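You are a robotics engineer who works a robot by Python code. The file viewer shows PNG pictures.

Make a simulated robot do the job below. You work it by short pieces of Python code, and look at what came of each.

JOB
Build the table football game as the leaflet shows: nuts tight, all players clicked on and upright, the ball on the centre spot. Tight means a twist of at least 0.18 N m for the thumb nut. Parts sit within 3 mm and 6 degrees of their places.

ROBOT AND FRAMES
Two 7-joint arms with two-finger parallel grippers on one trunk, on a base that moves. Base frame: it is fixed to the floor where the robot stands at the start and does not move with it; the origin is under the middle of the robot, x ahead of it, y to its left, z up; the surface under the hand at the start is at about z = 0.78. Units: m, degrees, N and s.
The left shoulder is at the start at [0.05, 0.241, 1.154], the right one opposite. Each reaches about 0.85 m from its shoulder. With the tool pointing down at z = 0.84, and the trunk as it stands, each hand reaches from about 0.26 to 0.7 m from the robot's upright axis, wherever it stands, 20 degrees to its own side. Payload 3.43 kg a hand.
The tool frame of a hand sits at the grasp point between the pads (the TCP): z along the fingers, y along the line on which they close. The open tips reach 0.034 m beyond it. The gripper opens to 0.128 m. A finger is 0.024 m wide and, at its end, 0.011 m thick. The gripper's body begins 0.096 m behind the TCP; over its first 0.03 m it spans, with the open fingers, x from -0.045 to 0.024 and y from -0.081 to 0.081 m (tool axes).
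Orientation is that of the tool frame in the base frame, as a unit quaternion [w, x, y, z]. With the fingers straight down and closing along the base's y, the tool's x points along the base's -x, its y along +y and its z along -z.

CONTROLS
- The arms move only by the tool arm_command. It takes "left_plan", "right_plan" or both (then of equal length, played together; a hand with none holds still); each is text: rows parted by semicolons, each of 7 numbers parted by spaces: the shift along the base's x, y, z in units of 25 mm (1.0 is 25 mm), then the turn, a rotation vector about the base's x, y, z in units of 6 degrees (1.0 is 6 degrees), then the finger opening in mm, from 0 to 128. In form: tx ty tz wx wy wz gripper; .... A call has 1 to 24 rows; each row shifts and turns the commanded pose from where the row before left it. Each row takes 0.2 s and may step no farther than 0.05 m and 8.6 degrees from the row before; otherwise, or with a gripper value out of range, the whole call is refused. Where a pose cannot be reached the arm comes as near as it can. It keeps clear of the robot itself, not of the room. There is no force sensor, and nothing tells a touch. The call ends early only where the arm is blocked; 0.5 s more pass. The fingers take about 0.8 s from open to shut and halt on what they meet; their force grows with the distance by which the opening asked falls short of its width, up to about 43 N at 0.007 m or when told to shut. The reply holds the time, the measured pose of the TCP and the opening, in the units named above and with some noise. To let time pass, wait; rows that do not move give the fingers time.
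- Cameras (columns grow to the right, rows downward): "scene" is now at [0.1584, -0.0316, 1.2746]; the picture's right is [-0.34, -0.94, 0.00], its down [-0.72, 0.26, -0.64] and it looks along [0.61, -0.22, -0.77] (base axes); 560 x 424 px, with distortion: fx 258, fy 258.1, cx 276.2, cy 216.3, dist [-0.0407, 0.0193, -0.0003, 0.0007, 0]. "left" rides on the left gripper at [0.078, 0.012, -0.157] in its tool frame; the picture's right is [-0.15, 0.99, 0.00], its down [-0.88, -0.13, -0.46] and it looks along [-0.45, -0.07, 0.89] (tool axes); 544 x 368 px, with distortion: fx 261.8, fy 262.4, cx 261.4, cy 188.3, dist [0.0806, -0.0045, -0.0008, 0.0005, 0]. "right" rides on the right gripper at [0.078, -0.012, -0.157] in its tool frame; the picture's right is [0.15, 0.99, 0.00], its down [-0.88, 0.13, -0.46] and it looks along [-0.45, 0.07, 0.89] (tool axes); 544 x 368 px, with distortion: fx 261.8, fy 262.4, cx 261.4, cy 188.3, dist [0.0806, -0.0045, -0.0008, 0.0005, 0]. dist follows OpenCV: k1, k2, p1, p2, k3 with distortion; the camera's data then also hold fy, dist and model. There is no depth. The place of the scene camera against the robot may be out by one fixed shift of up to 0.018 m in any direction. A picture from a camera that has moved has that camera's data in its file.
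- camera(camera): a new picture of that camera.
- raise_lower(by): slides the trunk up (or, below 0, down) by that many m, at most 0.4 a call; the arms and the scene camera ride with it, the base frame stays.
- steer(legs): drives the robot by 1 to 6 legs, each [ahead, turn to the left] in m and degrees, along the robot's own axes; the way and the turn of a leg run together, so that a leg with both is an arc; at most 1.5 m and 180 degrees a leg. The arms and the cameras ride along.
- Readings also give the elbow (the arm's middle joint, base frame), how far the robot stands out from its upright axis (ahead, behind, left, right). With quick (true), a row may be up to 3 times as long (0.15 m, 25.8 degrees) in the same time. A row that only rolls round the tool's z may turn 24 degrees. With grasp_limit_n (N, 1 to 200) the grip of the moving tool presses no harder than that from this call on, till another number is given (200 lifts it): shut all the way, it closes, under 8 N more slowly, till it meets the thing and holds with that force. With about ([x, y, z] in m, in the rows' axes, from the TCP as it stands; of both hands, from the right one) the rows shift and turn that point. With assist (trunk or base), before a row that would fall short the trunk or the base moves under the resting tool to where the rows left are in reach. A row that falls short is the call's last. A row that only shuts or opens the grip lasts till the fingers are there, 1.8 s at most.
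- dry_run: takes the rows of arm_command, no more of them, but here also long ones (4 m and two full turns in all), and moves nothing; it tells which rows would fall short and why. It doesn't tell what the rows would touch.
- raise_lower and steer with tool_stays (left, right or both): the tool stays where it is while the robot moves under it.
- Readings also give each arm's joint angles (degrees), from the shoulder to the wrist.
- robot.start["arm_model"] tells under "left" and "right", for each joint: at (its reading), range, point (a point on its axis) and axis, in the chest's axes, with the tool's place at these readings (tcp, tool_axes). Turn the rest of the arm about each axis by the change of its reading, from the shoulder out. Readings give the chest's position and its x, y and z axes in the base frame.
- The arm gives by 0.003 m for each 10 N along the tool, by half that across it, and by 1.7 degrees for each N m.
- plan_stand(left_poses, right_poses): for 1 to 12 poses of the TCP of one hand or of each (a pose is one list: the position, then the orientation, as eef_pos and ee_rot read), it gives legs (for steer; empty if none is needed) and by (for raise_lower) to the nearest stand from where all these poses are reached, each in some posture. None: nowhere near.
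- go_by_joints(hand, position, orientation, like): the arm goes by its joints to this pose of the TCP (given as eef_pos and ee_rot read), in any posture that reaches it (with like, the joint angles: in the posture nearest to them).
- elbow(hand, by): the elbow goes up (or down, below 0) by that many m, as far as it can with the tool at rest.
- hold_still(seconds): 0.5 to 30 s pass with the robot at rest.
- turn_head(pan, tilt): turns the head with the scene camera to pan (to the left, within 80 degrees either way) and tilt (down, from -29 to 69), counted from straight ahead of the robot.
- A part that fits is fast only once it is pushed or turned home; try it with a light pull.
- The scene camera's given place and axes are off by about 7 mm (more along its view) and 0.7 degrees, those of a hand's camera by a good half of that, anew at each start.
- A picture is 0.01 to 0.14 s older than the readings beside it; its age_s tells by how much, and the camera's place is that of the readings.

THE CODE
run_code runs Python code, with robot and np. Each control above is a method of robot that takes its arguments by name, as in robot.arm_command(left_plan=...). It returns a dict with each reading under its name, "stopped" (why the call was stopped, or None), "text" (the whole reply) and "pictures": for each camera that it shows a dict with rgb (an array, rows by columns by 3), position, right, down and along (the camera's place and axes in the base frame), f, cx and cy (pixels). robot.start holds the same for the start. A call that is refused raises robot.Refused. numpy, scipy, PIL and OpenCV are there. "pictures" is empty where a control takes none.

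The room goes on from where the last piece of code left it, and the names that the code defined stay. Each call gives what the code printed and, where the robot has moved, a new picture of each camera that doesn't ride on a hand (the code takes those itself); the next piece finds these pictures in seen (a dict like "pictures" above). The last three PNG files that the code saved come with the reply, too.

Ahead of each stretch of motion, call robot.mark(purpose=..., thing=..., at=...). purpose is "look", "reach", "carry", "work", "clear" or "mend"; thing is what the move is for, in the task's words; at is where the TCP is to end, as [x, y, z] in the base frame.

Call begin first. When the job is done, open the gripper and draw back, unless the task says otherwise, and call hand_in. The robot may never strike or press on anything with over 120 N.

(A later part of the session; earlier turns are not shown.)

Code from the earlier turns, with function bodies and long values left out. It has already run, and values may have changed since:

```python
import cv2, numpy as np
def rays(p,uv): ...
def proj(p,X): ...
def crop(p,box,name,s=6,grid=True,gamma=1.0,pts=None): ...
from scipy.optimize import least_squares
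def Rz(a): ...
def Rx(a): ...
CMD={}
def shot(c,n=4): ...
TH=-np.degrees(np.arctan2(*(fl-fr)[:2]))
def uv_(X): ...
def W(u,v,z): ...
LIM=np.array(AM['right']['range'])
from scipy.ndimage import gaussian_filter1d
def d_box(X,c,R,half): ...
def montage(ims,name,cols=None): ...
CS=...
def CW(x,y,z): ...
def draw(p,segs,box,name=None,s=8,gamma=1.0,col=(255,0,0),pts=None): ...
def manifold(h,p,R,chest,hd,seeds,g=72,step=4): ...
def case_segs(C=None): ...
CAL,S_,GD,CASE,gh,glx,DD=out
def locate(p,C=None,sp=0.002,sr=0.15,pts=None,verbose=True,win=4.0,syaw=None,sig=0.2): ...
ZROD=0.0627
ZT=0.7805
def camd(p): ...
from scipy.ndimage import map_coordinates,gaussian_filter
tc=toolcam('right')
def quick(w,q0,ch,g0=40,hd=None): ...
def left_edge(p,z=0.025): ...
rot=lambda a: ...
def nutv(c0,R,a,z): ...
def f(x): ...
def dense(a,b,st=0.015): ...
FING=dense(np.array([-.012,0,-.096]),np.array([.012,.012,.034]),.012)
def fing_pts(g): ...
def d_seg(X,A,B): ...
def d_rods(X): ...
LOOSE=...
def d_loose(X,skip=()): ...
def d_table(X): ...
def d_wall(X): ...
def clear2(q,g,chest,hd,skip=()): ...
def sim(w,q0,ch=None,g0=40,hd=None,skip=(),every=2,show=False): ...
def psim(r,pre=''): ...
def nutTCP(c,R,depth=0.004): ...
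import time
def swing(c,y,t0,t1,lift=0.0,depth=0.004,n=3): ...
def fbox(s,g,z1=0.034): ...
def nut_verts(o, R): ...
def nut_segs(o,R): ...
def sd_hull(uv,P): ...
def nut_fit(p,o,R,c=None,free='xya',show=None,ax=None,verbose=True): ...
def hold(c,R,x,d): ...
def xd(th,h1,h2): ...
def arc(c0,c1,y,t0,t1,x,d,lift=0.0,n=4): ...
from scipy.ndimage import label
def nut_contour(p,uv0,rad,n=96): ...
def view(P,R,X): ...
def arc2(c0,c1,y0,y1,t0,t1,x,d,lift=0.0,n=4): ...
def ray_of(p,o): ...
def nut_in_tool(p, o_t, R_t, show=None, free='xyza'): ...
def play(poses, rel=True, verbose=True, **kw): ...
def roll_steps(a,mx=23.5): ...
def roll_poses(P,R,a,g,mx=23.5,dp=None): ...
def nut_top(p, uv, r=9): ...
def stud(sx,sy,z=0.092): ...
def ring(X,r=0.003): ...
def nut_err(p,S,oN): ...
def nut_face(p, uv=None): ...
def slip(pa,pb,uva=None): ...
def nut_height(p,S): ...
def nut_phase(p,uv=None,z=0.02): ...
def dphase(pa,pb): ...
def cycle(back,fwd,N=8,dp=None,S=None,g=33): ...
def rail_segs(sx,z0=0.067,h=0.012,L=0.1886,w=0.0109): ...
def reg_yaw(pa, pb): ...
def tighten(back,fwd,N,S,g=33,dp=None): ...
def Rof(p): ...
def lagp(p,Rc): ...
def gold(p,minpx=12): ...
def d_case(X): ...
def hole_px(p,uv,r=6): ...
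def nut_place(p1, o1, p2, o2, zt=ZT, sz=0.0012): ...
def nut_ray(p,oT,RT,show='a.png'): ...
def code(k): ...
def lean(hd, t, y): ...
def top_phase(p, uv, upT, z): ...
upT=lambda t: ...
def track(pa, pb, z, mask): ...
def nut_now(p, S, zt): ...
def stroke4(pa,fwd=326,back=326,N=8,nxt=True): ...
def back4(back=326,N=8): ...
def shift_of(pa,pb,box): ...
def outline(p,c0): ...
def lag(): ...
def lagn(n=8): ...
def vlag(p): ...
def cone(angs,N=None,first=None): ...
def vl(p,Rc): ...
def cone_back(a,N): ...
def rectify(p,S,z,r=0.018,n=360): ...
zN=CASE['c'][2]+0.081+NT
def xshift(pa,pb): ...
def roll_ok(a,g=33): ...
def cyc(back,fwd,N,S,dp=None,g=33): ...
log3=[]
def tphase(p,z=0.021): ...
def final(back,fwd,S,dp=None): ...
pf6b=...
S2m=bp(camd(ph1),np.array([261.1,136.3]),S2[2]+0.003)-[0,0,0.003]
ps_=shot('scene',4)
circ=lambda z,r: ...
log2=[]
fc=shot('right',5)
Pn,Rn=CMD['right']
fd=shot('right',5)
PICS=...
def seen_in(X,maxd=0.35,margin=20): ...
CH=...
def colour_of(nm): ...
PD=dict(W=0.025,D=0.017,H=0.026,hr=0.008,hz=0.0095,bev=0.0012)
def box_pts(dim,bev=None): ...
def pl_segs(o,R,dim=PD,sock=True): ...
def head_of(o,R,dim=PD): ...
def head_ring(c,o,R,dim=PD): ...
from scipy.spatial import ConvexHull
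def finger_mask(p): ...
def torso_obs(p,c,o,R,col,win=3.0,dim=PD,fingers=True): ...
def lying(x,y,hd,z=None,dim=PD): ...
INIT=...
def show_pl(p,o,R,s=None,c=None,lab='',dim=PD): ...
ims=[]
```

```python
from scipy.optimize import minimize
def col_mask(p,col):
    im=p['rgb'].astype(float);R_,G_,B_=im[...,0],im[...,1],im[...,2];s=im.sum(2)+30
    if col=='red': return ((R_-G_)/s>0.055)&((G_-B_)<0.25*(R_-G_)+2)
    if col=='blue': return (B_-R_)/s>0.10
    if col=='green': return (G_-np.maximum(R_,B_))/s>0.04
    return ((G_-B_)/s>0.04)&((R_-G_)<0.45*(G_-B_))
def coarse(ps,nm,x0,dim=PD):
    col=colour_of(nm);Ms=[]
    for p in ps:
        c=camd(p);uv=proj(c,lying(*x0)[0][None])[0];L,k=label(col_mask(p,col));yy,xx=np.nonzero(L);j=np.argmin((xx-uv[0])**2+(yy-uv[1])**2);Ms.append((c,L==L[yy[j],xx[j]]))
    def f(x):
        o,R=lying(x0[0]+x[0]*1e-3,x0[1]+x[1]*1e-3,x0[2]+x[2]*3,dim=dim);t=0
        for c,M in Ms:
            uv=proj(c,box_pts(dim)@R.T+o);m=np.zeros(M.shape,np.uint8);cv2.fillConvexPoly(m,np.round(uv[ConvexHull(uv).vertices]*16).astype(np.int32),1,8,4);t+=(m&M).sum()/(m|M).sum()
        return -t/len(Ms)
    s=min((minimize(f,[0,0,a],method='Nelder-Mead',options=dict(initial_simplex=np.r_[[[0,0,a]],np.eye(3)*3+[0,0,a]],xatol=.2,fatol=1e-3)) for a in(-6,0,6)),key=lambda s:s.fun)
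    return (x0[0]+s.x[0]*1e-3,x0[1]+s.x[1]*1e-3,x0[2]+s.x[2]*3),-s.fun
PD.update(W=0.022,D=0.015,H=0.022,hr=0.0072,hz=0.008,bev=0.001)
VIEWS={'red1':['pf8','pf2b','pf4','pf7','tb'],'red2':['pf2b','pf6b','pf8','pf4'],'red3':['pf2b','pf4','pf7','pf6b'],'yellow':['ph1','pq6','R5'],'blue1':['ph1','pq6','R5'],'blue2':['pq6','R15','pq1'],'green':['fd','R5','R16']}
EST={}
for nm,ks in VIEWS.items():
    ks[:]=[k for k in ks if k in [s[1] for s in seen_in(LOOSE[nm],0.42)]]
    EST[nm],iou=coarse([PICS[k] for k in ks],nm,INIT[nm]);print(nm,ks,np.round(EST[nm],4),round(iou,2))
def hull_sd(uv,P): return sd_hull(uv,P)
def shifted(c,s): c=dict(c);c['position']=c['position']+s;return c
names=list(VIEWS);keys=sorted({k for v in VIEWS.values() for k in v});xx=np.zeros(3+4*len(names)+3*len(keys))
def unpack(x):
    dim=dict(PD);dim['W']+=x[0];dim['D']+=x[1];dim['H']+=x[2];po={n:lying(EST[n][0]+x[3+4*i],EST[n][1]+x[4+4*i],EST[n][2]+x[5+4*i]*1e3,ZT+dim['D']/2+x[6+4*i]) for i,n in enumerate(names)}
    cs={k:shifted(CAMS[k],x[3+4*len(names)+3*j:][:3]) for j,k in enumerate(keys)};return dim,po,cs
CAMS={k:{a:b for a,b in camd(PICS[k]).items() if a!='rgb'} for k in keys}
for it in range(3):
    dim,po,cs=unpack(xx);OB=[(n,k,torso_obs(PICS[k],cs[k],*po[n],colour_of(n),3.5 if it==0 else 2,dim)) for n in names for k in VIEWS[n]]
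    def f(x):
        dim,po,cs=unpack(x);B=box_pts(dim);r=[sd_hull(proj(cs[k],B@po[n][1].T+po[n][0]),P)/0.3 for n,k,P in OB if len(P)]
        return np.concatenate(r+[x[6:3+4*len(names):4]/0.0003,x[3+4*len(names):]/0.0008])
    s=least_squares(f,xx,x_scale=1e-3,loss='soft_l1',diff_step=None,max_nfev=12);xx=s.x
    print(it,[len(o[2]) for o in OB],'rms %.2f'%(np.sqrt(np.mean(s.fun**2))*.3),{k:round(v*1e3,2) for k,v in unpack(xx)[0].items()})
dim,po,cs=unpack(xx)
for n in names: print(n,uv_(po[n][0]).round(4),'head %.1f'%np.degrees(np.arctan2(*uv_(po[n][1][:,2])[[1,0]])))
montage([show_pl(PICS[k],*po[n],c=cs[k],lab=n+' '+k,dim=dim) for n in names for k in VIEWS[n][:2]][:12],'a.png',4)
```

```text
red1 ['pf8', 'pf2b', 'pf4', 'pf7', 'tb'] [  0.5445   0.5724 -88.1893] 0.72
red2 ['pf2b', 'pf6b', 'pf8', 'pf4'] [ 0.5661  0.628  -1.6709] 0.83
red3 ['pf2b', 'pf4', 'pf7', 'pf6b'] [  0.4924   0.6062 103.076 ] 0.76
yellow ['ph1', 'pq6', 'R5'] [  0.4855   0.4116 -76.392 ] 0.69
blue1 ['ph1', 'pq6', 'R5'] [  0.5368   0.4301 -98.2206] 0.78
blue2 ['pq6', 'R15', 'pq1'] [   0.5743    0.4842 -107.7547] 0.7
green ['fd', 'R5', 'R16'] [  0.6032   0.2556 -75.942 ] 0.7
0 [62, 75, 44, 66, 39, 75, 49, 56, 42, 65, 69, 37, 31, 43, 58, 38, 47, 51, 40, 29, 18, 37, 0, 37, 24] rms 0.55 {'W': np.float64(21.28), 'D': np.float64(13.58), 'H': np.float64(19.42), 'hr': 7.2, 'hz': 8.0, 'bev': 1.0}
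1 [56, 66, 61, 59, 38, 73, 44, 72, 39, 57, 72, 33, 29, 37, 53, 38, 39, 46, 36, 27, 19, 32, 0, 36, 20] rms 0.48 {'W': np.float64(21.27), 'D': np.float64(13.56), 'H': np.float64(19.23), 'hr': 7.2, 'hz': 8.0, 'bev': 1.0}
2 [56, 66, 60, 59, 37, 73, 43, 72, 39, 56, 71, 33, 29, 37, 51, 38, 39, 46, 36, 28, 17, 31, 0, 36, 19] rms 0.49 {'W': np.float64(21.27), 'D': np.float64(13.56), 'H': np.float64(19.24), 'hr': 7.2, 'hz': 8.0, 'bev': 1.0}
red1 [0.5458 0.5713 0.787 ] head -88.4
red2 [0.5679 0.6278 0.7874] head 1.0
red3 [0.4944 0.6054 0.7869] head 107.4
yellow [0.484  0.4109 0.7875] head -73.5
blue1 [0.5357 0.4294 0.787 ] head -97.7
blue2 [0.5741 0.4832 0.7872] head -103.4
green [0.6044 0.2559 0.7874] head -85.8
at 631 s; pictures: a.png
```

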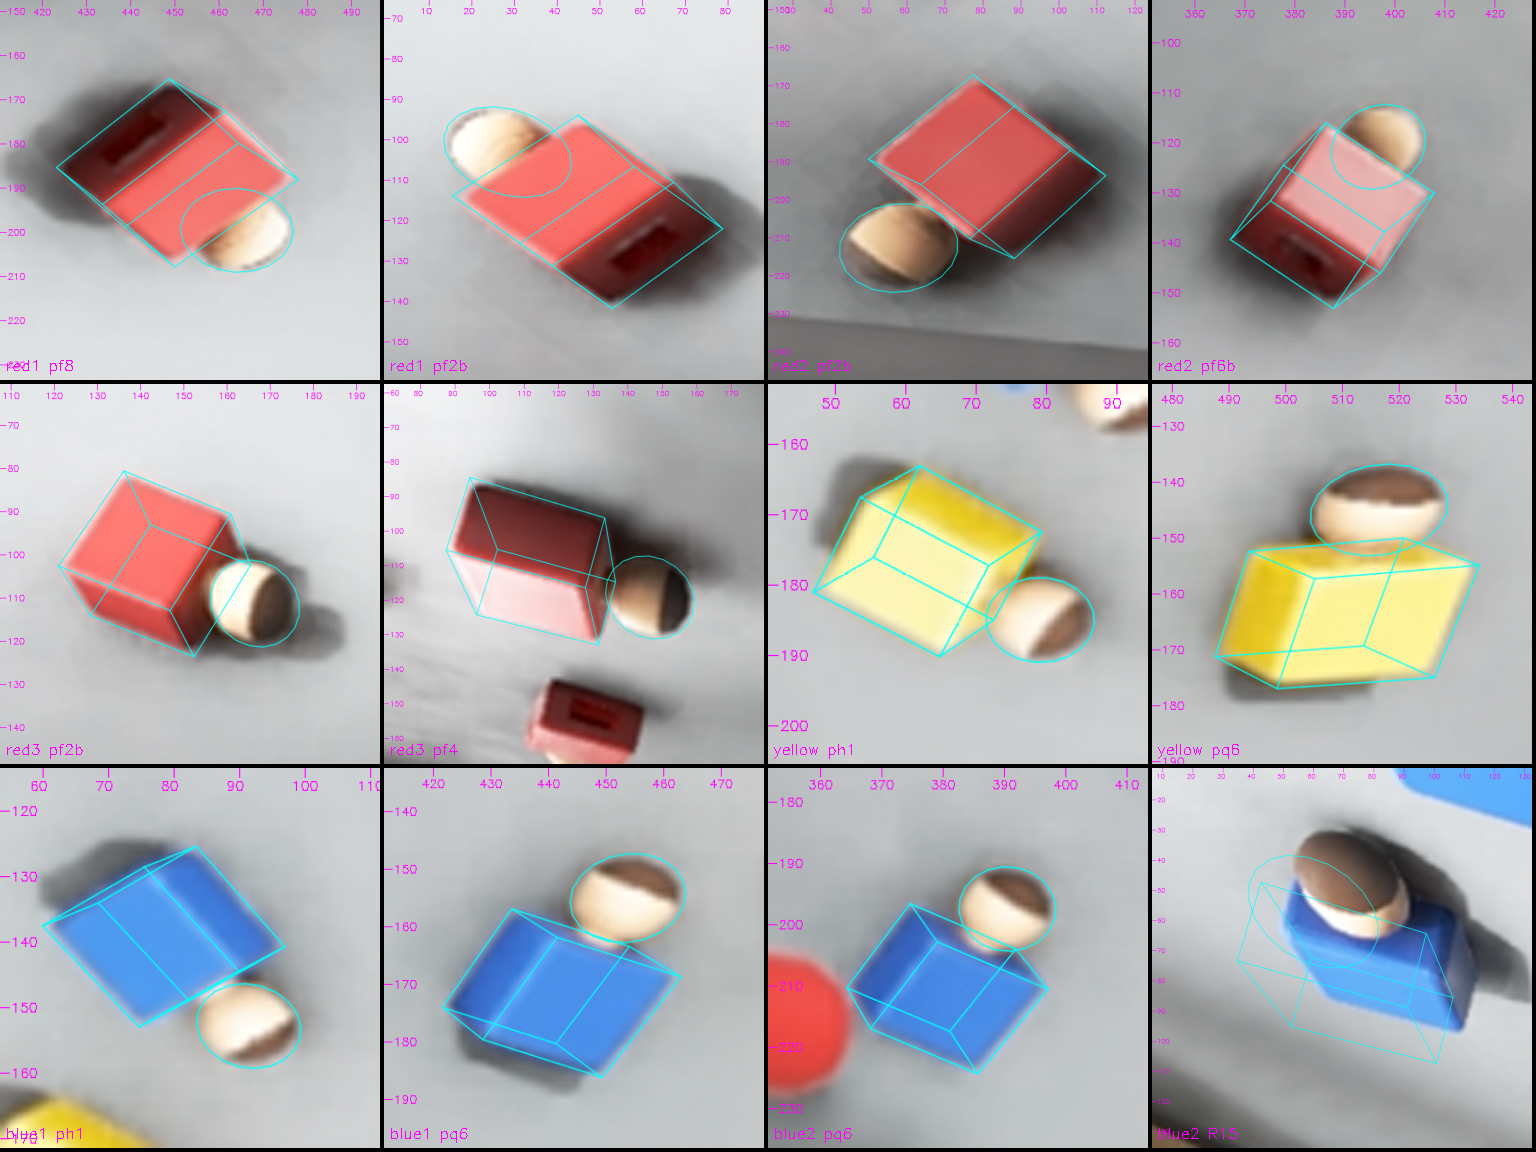

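```python
PD.update({k:float(dim[k]) for k in 'WDH'});PD['hr']=0.0069
PL={n:po[n] for n in names}
def rect_plane(p,c,o,ex,ey,r,n=420,gamma=0.55,tick=0.002):
    g=np.linspace(-r,r,n);X=o+(g[None,:,None]*ex-g[:,None,None]*ey).reshape(-1,3);q=proj(c,X).astype(np.float32)
    im=cv2.remap(p['rgb'],q[:,0].reshape(n,n),q[:,1].reshape(n,n),cv2.INTER_CUBIC);im=np.ascontiguousarray((255*(im/255.)**gamma).astype(np.uint8))
    for t in np.arange(-int(r/tick),int(r/tick)+1)*tick:
        k=int((t+r)/(2*r)*(n-1));L=14 if abs(t)<1e-6 else 6;cv2.line(im,(k,n//2-L//2),(k,n//2+L//2),(0,255,255),1);cv2.line(im,(n//2-L//2,k),(n//2+L//2,k),(0,255,255),1)
    return im
ims=[]
for n,k in(('red1','pf8'),('red1','pf2b'),('red2','pf6b'),('red2','pf4')):
    o,R=po[n];ims.append(rect_plane(PICS[k],cs[k],o-R[:,2]*dim['H']/2,R[:,0],R[:,1],0.013))
montage(ims,'a.png',2)
print(CS)
```

```text
{'a': np.float64(0.1149457735272341), 'bl': np.float64(0.22667130757412118), 'wl': np.float64(0.18862467569634273), 't': np.float64(0.01649037260454464), 'tb': np.float64(0.012507370312798773), 'hw': np.float64(0.06703912054933356), 'gp': np.float64(0.041773480741849424), 'xs': np.float64(0.10675976329431912), 'ys': np.float64(0.17302104163242998), 'zs': np.float64(0.0919434751261135), 'xh': np.float64(0.03459611210126639), 'yh': np.float64(0.18491653161015645), 'n1': 0.0448, 'n2': 0.1345, 'te': np.float64(0.011464317286946635), 'px': np.float64(0.05008014988448235), 'py': np.float64(0.11902650605169701), 'gl': np.float64(0.172607420594729), 'tl': np.float64(0.09181444536580255), 'nw': np.float64(0.005296034179632315), 'rc': np.float64(0.02681505275839571)}
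at 631 s; pictures: a.png
```

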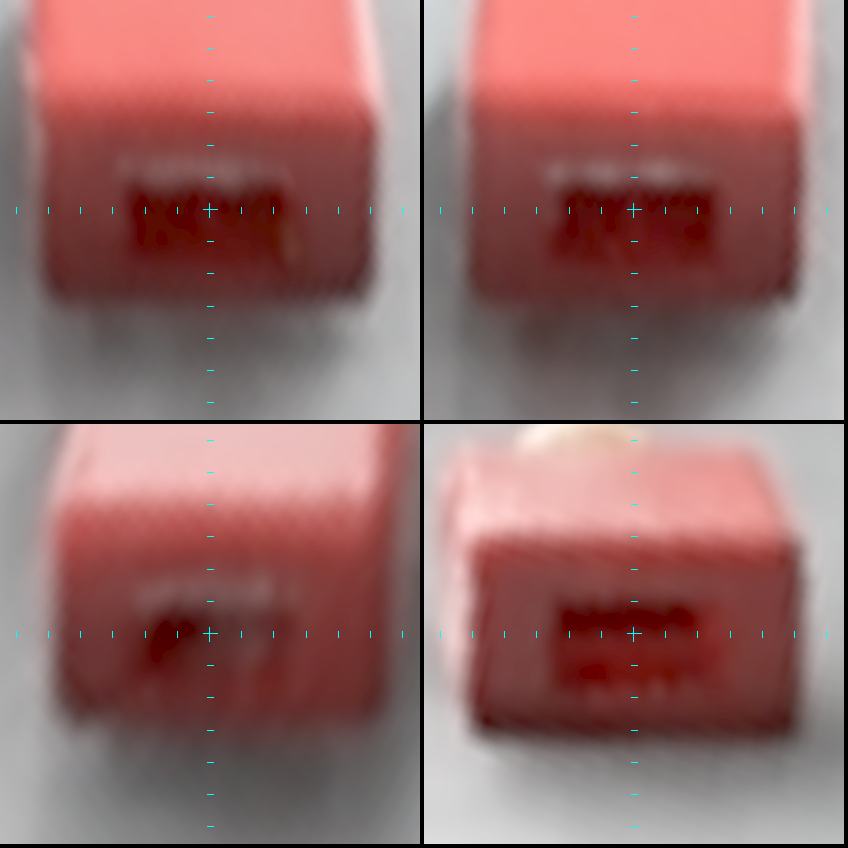

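```python
RODY={'rk':CS['n2'],'bm':CS['n1'],'rm':-CS['n1'],'bk':-CS['n2']};HUBS={'rk':(0,),'bm':(-.0545,0,.0545),'rm':(-.0545,0,.0545),'bk':(0,)}
ROD={k:dict(s=0.,a=0.,dy=0.,dz=0.) for k in RODY}
HB=dict(w=0.021,d=0.013,top=0.006,bot=-0.012,pw=0.0098,pd=0.005,tip=0.0153,foot=-0.045)
def hub_frame(k,x,st=None):
    st=st or ROD[k];return CW(x+st['s'],RODY[k]+st['dy'],ZROD+st['dz']),CASE['R']@Rx(st['a'])
def bx(o,R,w,d,z0,z1): return pl_segs(o+R[:,2]*(z0+z1)/2,R,dict(W=w,D=d,H=z1-z0))
def hub_segs(k,x,st=None):
    o,R=hub_frame(k,x,st);return bx(o,R,HB['w'],HB['d'],HB['bot'],HB['top'])+bx(o,R,HB['pw'],HB['pd'],HB['top'],HB['tip'])+[(o+R[:,2]*HB['bot'],o+R[:,2]*HB['foot'])]
def show_hub(p,k,x,lab='',st=None,both=True,n=330):
    c=camd(p);o,R=hub_frame(k,x,st);uv=proj(c,(o-R[:,2]*0.012)[None])[0];r_=int(262*0.036/((o-c['position'])@c['along']));b=(uv[0]-r_,uv[1]-r_,uv[0]+r_,uv[1]+r_)
    im=cv2.resize(draw(c,hub_segs(k,x,st),b,None,6,gamma=1.0,col=(255,0,0)),(n,n),interpolation=cv2.INTER_AREA);cv2.putText(im,lab,(5,n-8),0,.5,(255,0,255),1);return im
PICS.update({k:v for k,v in globals().items() if isinstance(v,dict) and 'rgb' in v and v.get('cam')=='right' and k!='tc'})
for i,l in enumerate(log2): PICS['l2a%d'%i],PICS['l2b%d'%i]=l[:2]
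for i,l in enumerate(log3): PICS['l3a%d'%i],PICS['l3b%d'%i]=l[:2]
for k in RODY:
    print(k,[(d_,n,int(t)) for d_,n,uv,t in seen_in(hub_frame(k,0)[0],0.36) if t>300 and 'd' in PICS[n]])
```

```text
rk [(0.209, 'pa', 414), (0.209, 'p1_', 423), (0.209, 'p4_', 430), (0.21, 'p0_', 422), (0.222, 'pd_', 418), (0.223, 'pe_', 420), (0.296, 'pg1', 356)]
bm [(0.267, 'pd_', 418), (0.268, 'pe_', 420), (0.326, 'pg1', 356)]
rm [(0.259, 'l3b0', 497), (0.259, 'l3b1', 506), (0.26, 'l3b2', 514), (0.26, 'l3b3', 523), (0.261, 'l3b4', 533), (0.283, 'fa', 628), (0.291, 'l3a1', 503), (0.292, 'l3a0', 494), (0.293, 'l3a2', 511), (0.293, 'l3a3', 519), (0.293, 'l3a4', 529), (0.341, 'pg7', 365)]
bk [(0.232, 'l2b2', 617), (0.232, 'l2b3', 626), (0.233, 'l2b0', 599), (0.234, 'fc', 630), (0.234, 'fd', 631), (0.234, 'l2b1', 608), (0.235, 'ph5', 590), (0.239, 'fb', 629), (0.25, 'l3b0', 497), (0.25, 'l3b1', 506), (0.251, 'l3b2', 514), (0.251, 'l3b3', 523), (0.251, 'l3b4', 533), (0.271, 'p', 580), (0.3, 'P2', 320)]
at 631 s; pictures: none, as the robot has not moved
```

```python
L_=[('rk',0,'p0_'),('rk',0,'pe_'),('rk',0,'pg1'),('bm',0,'pe_'),('bm',0,'pg1'),('bm',0.0545,'l3a4'),('rm',0,'l3b4'),('rm',0,'fa'),('rm',0,'l3a4'),('bk',0,'fd'),('bk',0,'l3b4'),('bk',0,'p')]
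montage([show_hub(PICS[n],k,x,k+' '+n,n=370) for k,x,n in L_],'a.png',3)
```

```text
at 631 s; pictures: a.png
```

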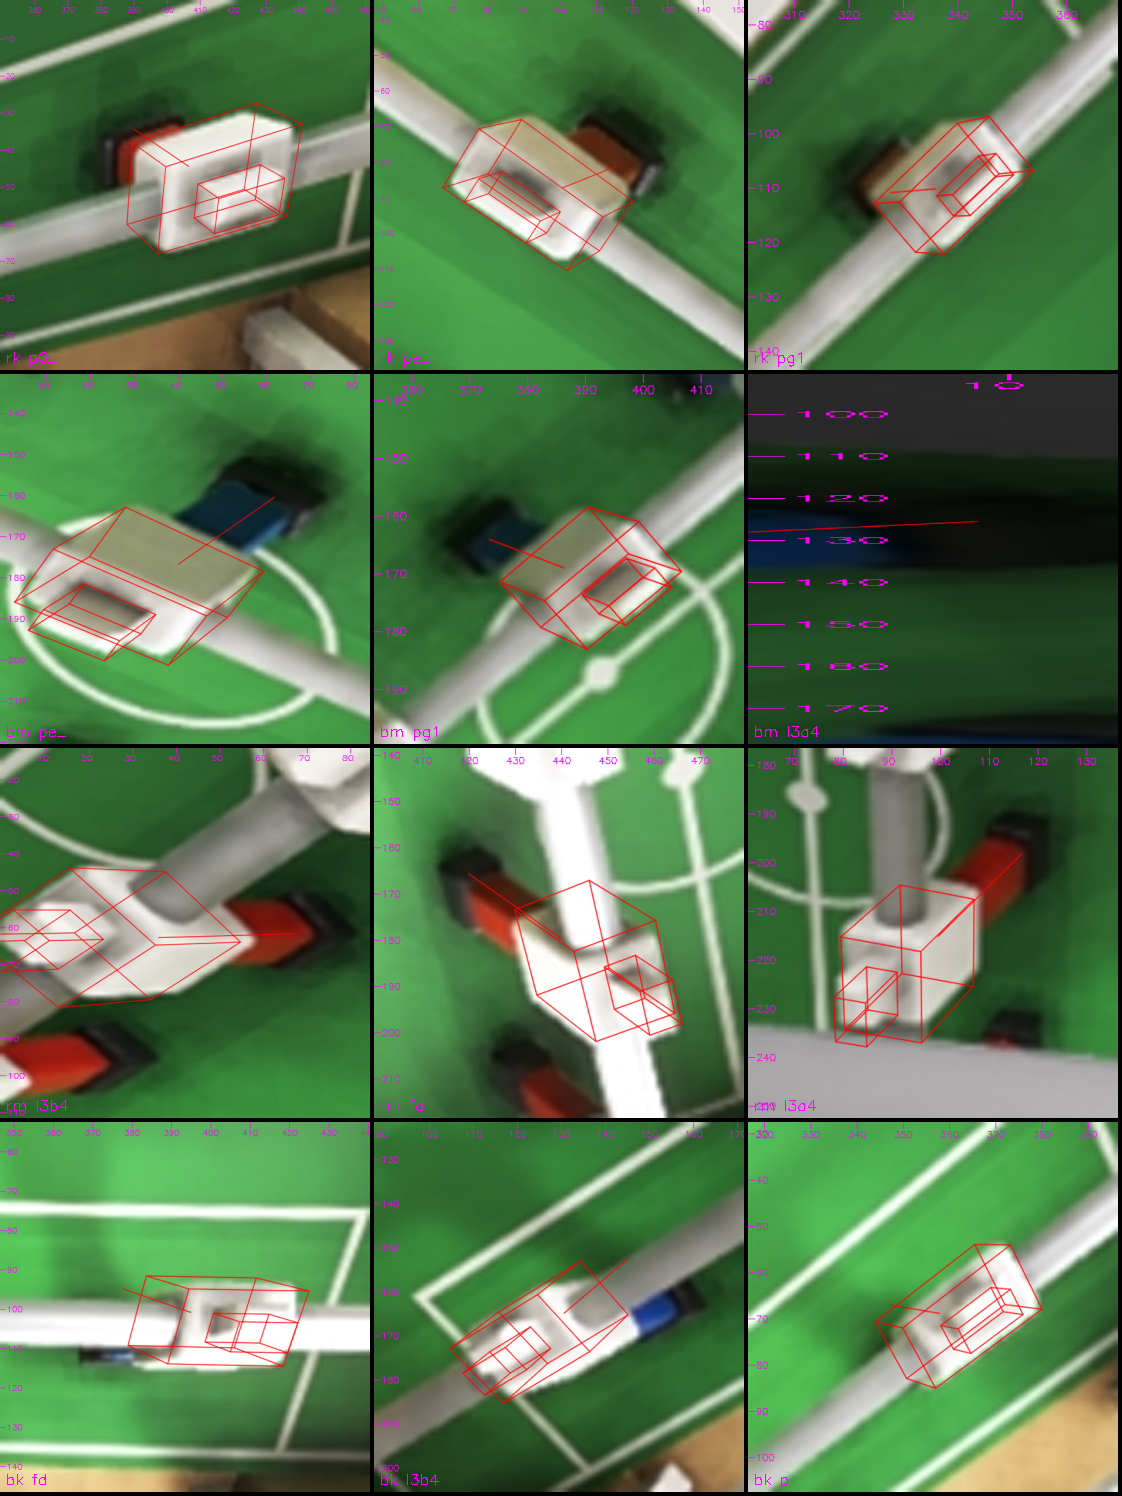

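```python
HB.update(lw=0.011,ld=0.007,lb=-0.038,rr=0.004)
def cub(w,d,z0,z1,bev=0.0007): return box_pts(dict(W=w,D=d,H=z1-z0,bev=bev))+[0,0,(z0+z1)/2]
def parts_of(k,x,st,hb):
    o,R=hub_frame(k,x,st);return [cub(hb['w'],hb['d'],hb['bot'],hb['top'],0.001)@R.T+o,cub(hb['lw'],hb['ld'],hb['lb']-0.004,hb['bot']+.001)@R.T+o,cub(hb['pw'],hb['pd'],hb['top']-.001,hb['tip'])@R.T+o]
def rod_cyl(k,st,r=0.004,x0=-0.09,x1=0.09):
    t=np.linspace(0,2*np.pi,24,endpoint=False);return np.array([CW(x,RODY[k]+st['dy']+r*np.cos(a),ZROD+st['dz']+r*np.sin(a)) for x in(x0,x1) for a in t])
def greenness(p):
    if 'gn' not in p:
        im=p['rgb'].astype(float);p['gn']=gaussian_filter(im[...,1]-0.55*im[...,0]-0.45*im[...,2],0.5);p['lum']=gaussian_filter(im[...,0]*.5+im[...,2]*.5,0.5)
    return p['gn']
def hub_obs(p,c,k,x,st,hb,win=2.5,block=None):
    g=greenness(p);fm=finger_mask(p);parts=[proj(c,P_) for P_ in parts_of(k,x,st,hb)];o,R=hub_frame(k,x,st);t=np.arange(-win-2,win+2.01,0.1);out=[]
    blk=[proj(c,rod_cyl(k,st,0.0045,x+st['s']-0.025,x+st['s']+0.025)),proj(c,cub(0.016,0.013,-0.05,hb['lb'])@R.T+o)]+(block or [])
    if min(P_.min() for P_ in parts+blk)<-5000: return np.zeros((0,3))
    for i,uv in enumerate(parts):
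        H=uv[ConvexHull(uv).vertices];cen=H.mean(0);oth=[u for j,u in enumerate(parts) if j!=i]+blk
        for A,B in zip(H,np.roll(H,-1,0)):
            L=np.linalg.norm(B-A)
            if L<3: continue
            e=(B-A)/L;n=np.array([e[1],-e[0]]);n=n*np.sign(n@(A-cen));Q=A+e*np.arange(1,L-0.9,1.0)[:,None]
            ok=np.all([sd_hull(u,Q+n*1.0)>0.8 for u in oth],0)&(Q[:,0]>6)&(Q[:,0]<538)&(Q[:,1]>6)&(Q[:,1]<360)
            for q in Q[ok]:
                if any(fm[int(round((q+n*m)[1])),int(round((q+n*m)[0]))] for m in(0,3)): continue
                co=[q[1]+n[1]*t,q[0]+n[0]*t];v=map_coordinates(g,co,order=1)
                if i!=1: sig=-map_coordinates(p['lum'],co,order=1)
                else: sig=v
                dv=np.gradient(gaussian_filter1d(sig,3));j=np.argmax(dv*(np.abs(t)<=win))
                if dv[j]<(2.5 if i!=1 else 0.8) or v[min(j+20,len(v)-1)]<14: continue
                w_=np.clip(dv-0.5*dv[j],0,None)*(np.abs(t-t[j])<1.5);out.append(np.r_[q+n*(w_@t/w_.sum()),i])
    return np.array(out).reshape(-1,3)
def hub_res(c,k,x,st,hb,ob):
    P_=parts_of(k,x,st,hb);return np.concatenate([sd_hull(proj(c,P_[i]),ob[ob[:,2]==i,:2])/(0.3,0.5,0.4)[i] for i in range(3) if (ob[:,2]==i).any()]+[np.zeros(0)])
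ROD['bk']['a']=-18
RV={'rk':['p0_','pe_','pg1','q1'],'bm':['pe_','pg1','q1','pd_'],'rm':['l3b4','fa','l3a4','pg1'],'bk':['fd','l3b4','p','ph5']}
keys=sorted({n for v in RV.values() for n in v});CAMS={n:{a:b for a,b in camd(PICS[n]).items() if a not in('rgb',)} for n in keys};DK=['w','d','top','bot','pw','pd','tip','lw','ld'];RK=list(RV)
def unp(x):
    hb=dict(HB)
    for i,n in enumerate(DK): hb[n]+=x[i]
    st={k:dict(s=ROD[k]['s']+x[9+3*i],a=ROD[k]['a']+x[10+3*i]*1e3,dy=ROD[k]['dy']+x[11+3*i],dz=x[21]) for i,k in enumerate(RK)};return hb,st,{n:shifted(CAMS[n],x[22+3*j:][:3]) for j,n in enumerate(keys)}
xx=np.zeros(22+3*len(keys))
for it in range(3):
    hb,st,cs=unp(xx);OB=[(k,x,n,hub_obs(PICS[n],cs[n],k,x,st[k],hb,3 if it==0 else 1.8)) for k in RK for x in HUBS[k] for n in RV[k]];OB=[o for o in OB if len(o[3])>4]
    def f(x):
        hb,st,cs=unp(x);return np.concatenate([hub_res(cs[n],k,xh_,st[k],hb,ob) for k,xh_,n,ob in OB]+[x[:9]/0.0015,x[22:]/0.00025])
    s=least_squares(f,xx,x_scale=1e-3,loss='soft_l1',max_nfev=8);xx=s.x;print(it,sum(len(o[3]) for o in OB),'rms',np.sqrt(np.mean(s.fun**2)).round(2))
hb,st,cs=unp(xx);print({k:round(float(v)*1e3,2) for k,v in hb.items()});print({k:{a:round(float(b)*(1 if a=='a' else 1e3),2) for a,b in v.items()} for k,v in st.items()})
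HB.update({k:float(v) for k,v in hb.items()});ROD={k:{a:float(b) for a,b in v.items()} for k,v in st.items()}
montage([show_hub(PICS[n],k,x,k+' '+n,n=370) for k,x,n in L_[:5]+L_[7:8]+L_[9:]],'a.png',3)
```

```text
0 1075 rms 1.81
1 1145 rms 1.3
2 1140 rms 1.29
{'w': 20.01, 'd': 13.8, 'top': 6.79, 'bot': -13.36, 'pw': 10.44, 'pd': 5.53, 'tip': 14.79, 'foot': -45.0, 'lw': 11.23, 'ld': 7.7, 'lb': -38.0, 'rr': 4.0}
{'rk': {'s': -0.37, 'a': 3.91, 'dy': 0.89, 'dz': -1.95}, 'bm': {'s': -0.27, 'a': 2.01, 'dy': 0.04, 'dz': -1.95}, 'rm': {'s': 2.28, 'a': -0.8, 'dy': -0.26, 'dz': -1.95}, 'bk': {'s': 0.49, 'a': -16.83, 'dy': -1.34, 'dz': -1.95}}
at 631 s; pictures: a.png
```

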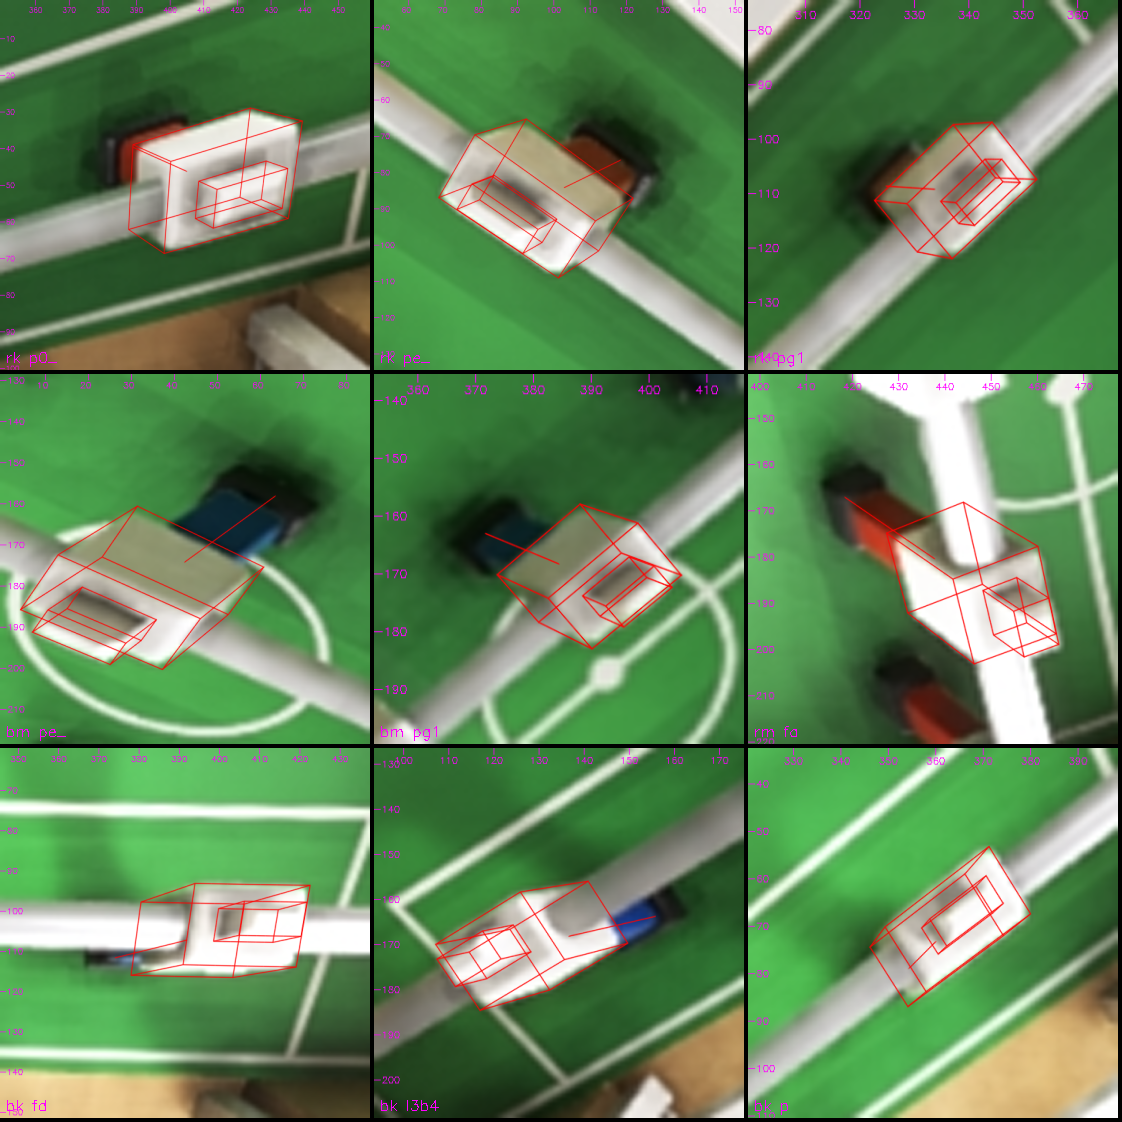

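```python
print(FING[:, :].round(4).tolist())
for n in PL: LOOSE[n]=PL[n][0]+PL[n][1][:,2]*0.005
PLACED=[]
def d_loose(X,skip=()):
    d=np.full(len(X),9.)
    for k,P_ in LOOSE.items():
        if k in skip: continue
        if k in PL:
            o,R=PL[k];d=np.minimum(d,np.minimum(d_box(X,o,R,np.array([PD['W'],PD['D'],PD['H']])/2),np.linalg.norm(X-head_of(o,R),axis=1)-0.007))
        else: d=np.minimum(d,np.hypot(np.maximum(np.linalg.norm(X[:,:2]-P_[:2],axis=1)-0.022,0),np.maximum(X[:,2]-ZT-0.018,0)))
    for k,x in PLACED:
        if (k,x) not in skip: d=np.minimum(d,d_box(X,CW(x,RODY[k],0.085),CASE['R'],np.array([.0107,.007,.018])))
    return d
def d_case(X):
    b=lambda x,y,z,h:d_box(X,CW(x,y,z),CASE['R'],np.array(h));d=b(0,0,0.005,[.116,.228,.008])
    for s in(-1,1):
        d=np.minimum.reduce([d,b(s*.1068,0,.0405,[.011,.19,.0405]),b(0,s*.183,.0335,[.116,.006,.0335]),b(0,s*.2,.043,[.043,.024,.043])])
        for t in(-1,1): d=np.minimum(d,d_box(X,stud(s,t,0.088),CASE['R'],np.array([.013,.013,.009])))
    return d
def grasp_tool(al,fam='A',m1=0.0013,m2=0.0018):
    # pose of the tool in the player's frame; the chest (+y) is the side that lay up
    s,c=np.sin(np.radians(al)),np.cos(np.radians(al));a,t=np.array([0,0,1.]),np.array([0,1.,0])
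    z=-a*s-t*c;x=(a*c-t*s)*(1 if fam=='A' else -1);tip=a*(-PD['H']/2+m2+.012*c)+t*(-PD['D']/2+m1+.012*s)
    return tip-z*0.034,np.array([x,np.cross(z,x),z]).T
def tool_at(o,R,G): return o+R@G[0],R@G[1]
SEEDS=[[75,140,-106,118,88,-60,0],[50,60,-90,110,20,-100,100],[80,40,-120,110,40,-95,-20],[20,60,-60,100,100,-60,0],[40,100,-100,100,40,-55,140],[30,20,-60,120,-60,-60,0],[30,20,-60,120,60,60,0]]
def pose_opts(P,R,vr,g=36,skip=(),zc=1.23,seeds=SEEDS,step=6):
    ch=W(0.143,vr,zc);M=manifold('right',P,R,ch,TH+90,seeds,step=step);out=[]
    for q in M[::2]:
        c=clear2(q,g,ch,TH+90,skip);m=np.minimum(q-LIM[:,0],LIM[:,1]-q).min();out.append((min(c['leaf']-0.02,c['table'],c['case'],c['rods'],c['loose'],c['wall']-0.02,m/400,0.05),q,c,m))
    return max(out,key=lambda x:x[0]) if out else None
t0=time.time()
for nm in('yellow',):
  for al in(30,45):
    for fam in 'AB':
      for vr in(0.27,0.1,-0.05,-0.2):
        P_,R_=tool_at(*PL[nm],grasp_tool(al,fam));b=pose_opts(P_,R_,vr,skip=(nm,))
        if b: print(nm,al,fam,vr,'score %.3f'%b[0],b[1].round(0),'lim %.0f'%b[3],{k:round(float(v),3) for k,v in b[2].items() if v<0.07 and k!='ftable'})
print(time.time()-t0)
```

```text
[[-0.012, 0.0, -0.096], [-0.012, 0.0, -0.0842], [-0.012, 0.0, -0.0724], [-0.012, 0.0, -0.0605], [-0.012, 0.0, -0.0487], [-0.012, 0.0, -0.0369], [-0.012, 0.0, -0.0251], [-0.012, 0.0, -0.0133], [-0.012, 0.0, -0.0015], [-0.012, 0.0, 0.0104], [-0.012, 0.0, 0.0222], [-0.012, 0.0, 0.034], [-0.012, 0.012, -0.096], [-0.012, 0.012, -0.0842], [-0.012, 0.012, -0.0724], [-0.012, 0.012, -0.0605], [-0.012, 0.012, -0.0487], [-0.012, 0.012, -0.0369], [-0.012, 0.012, -0.0251], [-0.012, 0.012, -0.0133], [-0.012, 0.012, -0.0015], [-0.012, 0.012, 0.0104], [-0.012, 0.012, 0.0222], [-0.012, 0.012, 0.034], [0.0, 0.0, -0.096],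 [0.0, 0.0, -0.0842], [0.0, 0.0, -0.0724], [0.0, 0.0, -0.0605], [0.0, 0.0, -0.0487], [0.0, 0.0, -0.0369], [0.0, 0.0, -0.0251], [0.0, 0.0, -0.0133], [0.0, 0.0, -0.0015], [0.0, 0.0, 0.0104], [0.0, 0.0, 0.0222], [0.0, 0.0, 0.034], [0.0, 0.012, -0.096], [0.0, 0.012, -0.0842], [0.0, 0.012, -0.0724], [0.0, 0.012, -0.0605], [0.0, 0.012, -0.0487], [0.0, 0.012, -0.0369], [0.0, 0.012, -0.0251], [0.0, 0.012, -0.0133], [0.0, 0.012, -0.0015], [0.0, 0.012, 0.0104], [0.0, 0.012, 0.0222], [0.0, 0.012, 0.034], [0.012, 0.0, -0.096], [0.012, 0.0, -0.0842], [0.012, 0.0, -0.0724], [0.012, 0.0, -0.0605], [0.012, 0.0, -0.0487], [0.012, 0.0, -0.0369], [0.012, 0.0, -0.0251], [0.012, 0.0, -0.0133], [0.012, 0.0, -0.0015], [0.012, 0.0, 0.0104], [0.012, 0.0, 0.0222], [0.012, 0.0, 0.034], [0.012, 0.012, -0.096], [0.012, 0.012, -0.0842], [0.012, 0.012, -0.0724], [0.012, 0.012, -0.0605], [0.012, 0.012, -0.0487], [0.012, 0.012, -0.0369], [0.012, 0.012, -0.0251], [0.012, 0.012, -0.0133], [0.012, 0.012, -0.0015], [0.012, 0.012, 0.0104], [0.012, 0.012, 0.0222], [0.012, 0.012, 0.034]]
yellow 30 A 0.27 score 0.011 [  45.  107. -139.  139.  -57.  -35.  108.] lim 5 {'leaf': 0.031, 'floose': 0.011}
yellow 30 A 0.1 score 0.011 [-27.  -3.  35. 133.  34. -86. -42.] lim 11 {'leaf': 0.031, 'floose': 0.011}
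yellow 30 A -0.05 score 0.011 [ -3.  11.  19. 112.  27. -86. -28.] lim 29 {'leaf': 0.031, 'floose': 0.011}
yellow 30 A -0.2 score 0.011 [  80.   53. -115.   79.   78.  -28.   20.] lim 32 {'leaf': 0.031, 'floose': 0.011}
yellow 30 B 0.27 score 0.014 [  42.  106. -137.  139.  -58.  -35.  -71.] lim 5 {'leaf': 0.055, 'floose': 0.011}
yellow 30 B 0.1 score 0.028 [-53. 111. -16. 133. -21. -34. -67.] lim 11 {'leaf': 0.056, 'floose': 0.011}
yellow 30 B -0.05 score 0.009 [  97.   70. -142.  112.   36.  -26. -119.] lim 5 {'leaf': 0.029, 'floose': 0.011}
yellow 30 B -0.2 score 0.042 [ 30.  -2.  29.  79.   5. -82. 135.] lim 21 {'leaf': 0.062, 'floose': 0.011}
yellow 45 A 0.27 score -0.020 [  31.   93. -140.  127.  -86.  -60.  134.] lim 7 {'leaf': 0.0, 'table': 0.066, 'loose': 0.056, 'floose': 0.011}
yellow 45 A 0.1 score -0.020 [-49.  97. -27. 128. -55. -39. 126.] lim 16 {'leaf': 0.0, 'table': 0.066, 'loose': 0.056, 'floose': 0.011}
yellow 45 A -0.05 score -0.020 [  76.   77. -128.  113.  -16.  -23.  100.] lim 19 {'leaf': 0.0, 'table': 0.066, 'loose': 0.056, 'floose': 0.011}
yellow 45 A -0.2 score -0.020 [  75.   58. -116.   85.   25.  -12.   68.] lim 31 {'leaf': 0.0, 'table': 0.066, 'loose': 0.056, 'floose': 0.011}
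yellow 45 B 0.27 score -0.005 [-52.  93. -59. 127. -84. -64. -45.] lim 14 {'leaf': 0.015, 'floose': 0.011}
yellow 45 B 0.1 score -0.019 [-50.  97. -26. 128. 125.  39. 126.] lim 16 {'leaf': 0.001, 'floose': 0.011}
yellow 45 B -0.05 score -0.016 [  88.   75. -142.  113.  -23.  -24.  -70.] lim 5 {'leaf': 0.004, 'floose': 0.011}
yellow 45 B -0.2 score -0.008 [  89.   52. -140.   85.  -19.  -11.  -55.] lim 7 {'leaf': 0.012, 'floose': 0.011}
3.9717257022857666
at 631 s; pictures: none, as the robot has not moved
```

```python
def on_x(uv,x=0.012):
    d_=rays(tc,np.array(uv,float)[None])[0];return (tc['position']+d_*((x-tc['position'][0])/d_[0]))*1e3
p=pf6b;g=p['r']['right_grip_width']*1e3
for uv in((240,140),(228,139),(224,146),(219,159),(210,160),(195,190),(170,240),(208,245),(226,248)): print(uv,(on_x(uv)+[0,g/2,0]).round(1),(on_x(uv,0)+[0,g/2,0]).round(1))
crop(p,(150,120,360,280),'a.png',6,gamma=0.7)
pl=shot('left',1)
crop(ps_,(260,110,400,200),'b.png',8)
```

```text
(240, 140) [12.  -2.  36.2] [ 0.  -3.4 75. ]
(228, 139) [ 12.  -10.5  34.5] [  0.  -13.7  72.9]
(224, 146) [ 12.  -11.4  18.2] [  0.  -14.7  53.2]
(219, 159) [ 12.  -11.3  -5.7] [  0.  -14.7  24.3]
(210, 160) [ 12.  -15.9  -9.1] [  0.  -20.2  20.2]
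(195, 190) [ 12.  -16.2 -45.8] [  0.  -20.6 -24.2]
(170, 240) [ 12.  -16.4 -80.5] [  0.  -20.8 -66.2]
(208, 245) [ 12.   -4.3 -81. ] [  0.   -6.1 -66.8]
(226, 248) [ 12.    1.6 -81.5] [  0.    1.  -67.4]
at 631 s; pictures: a.png, b.png
```

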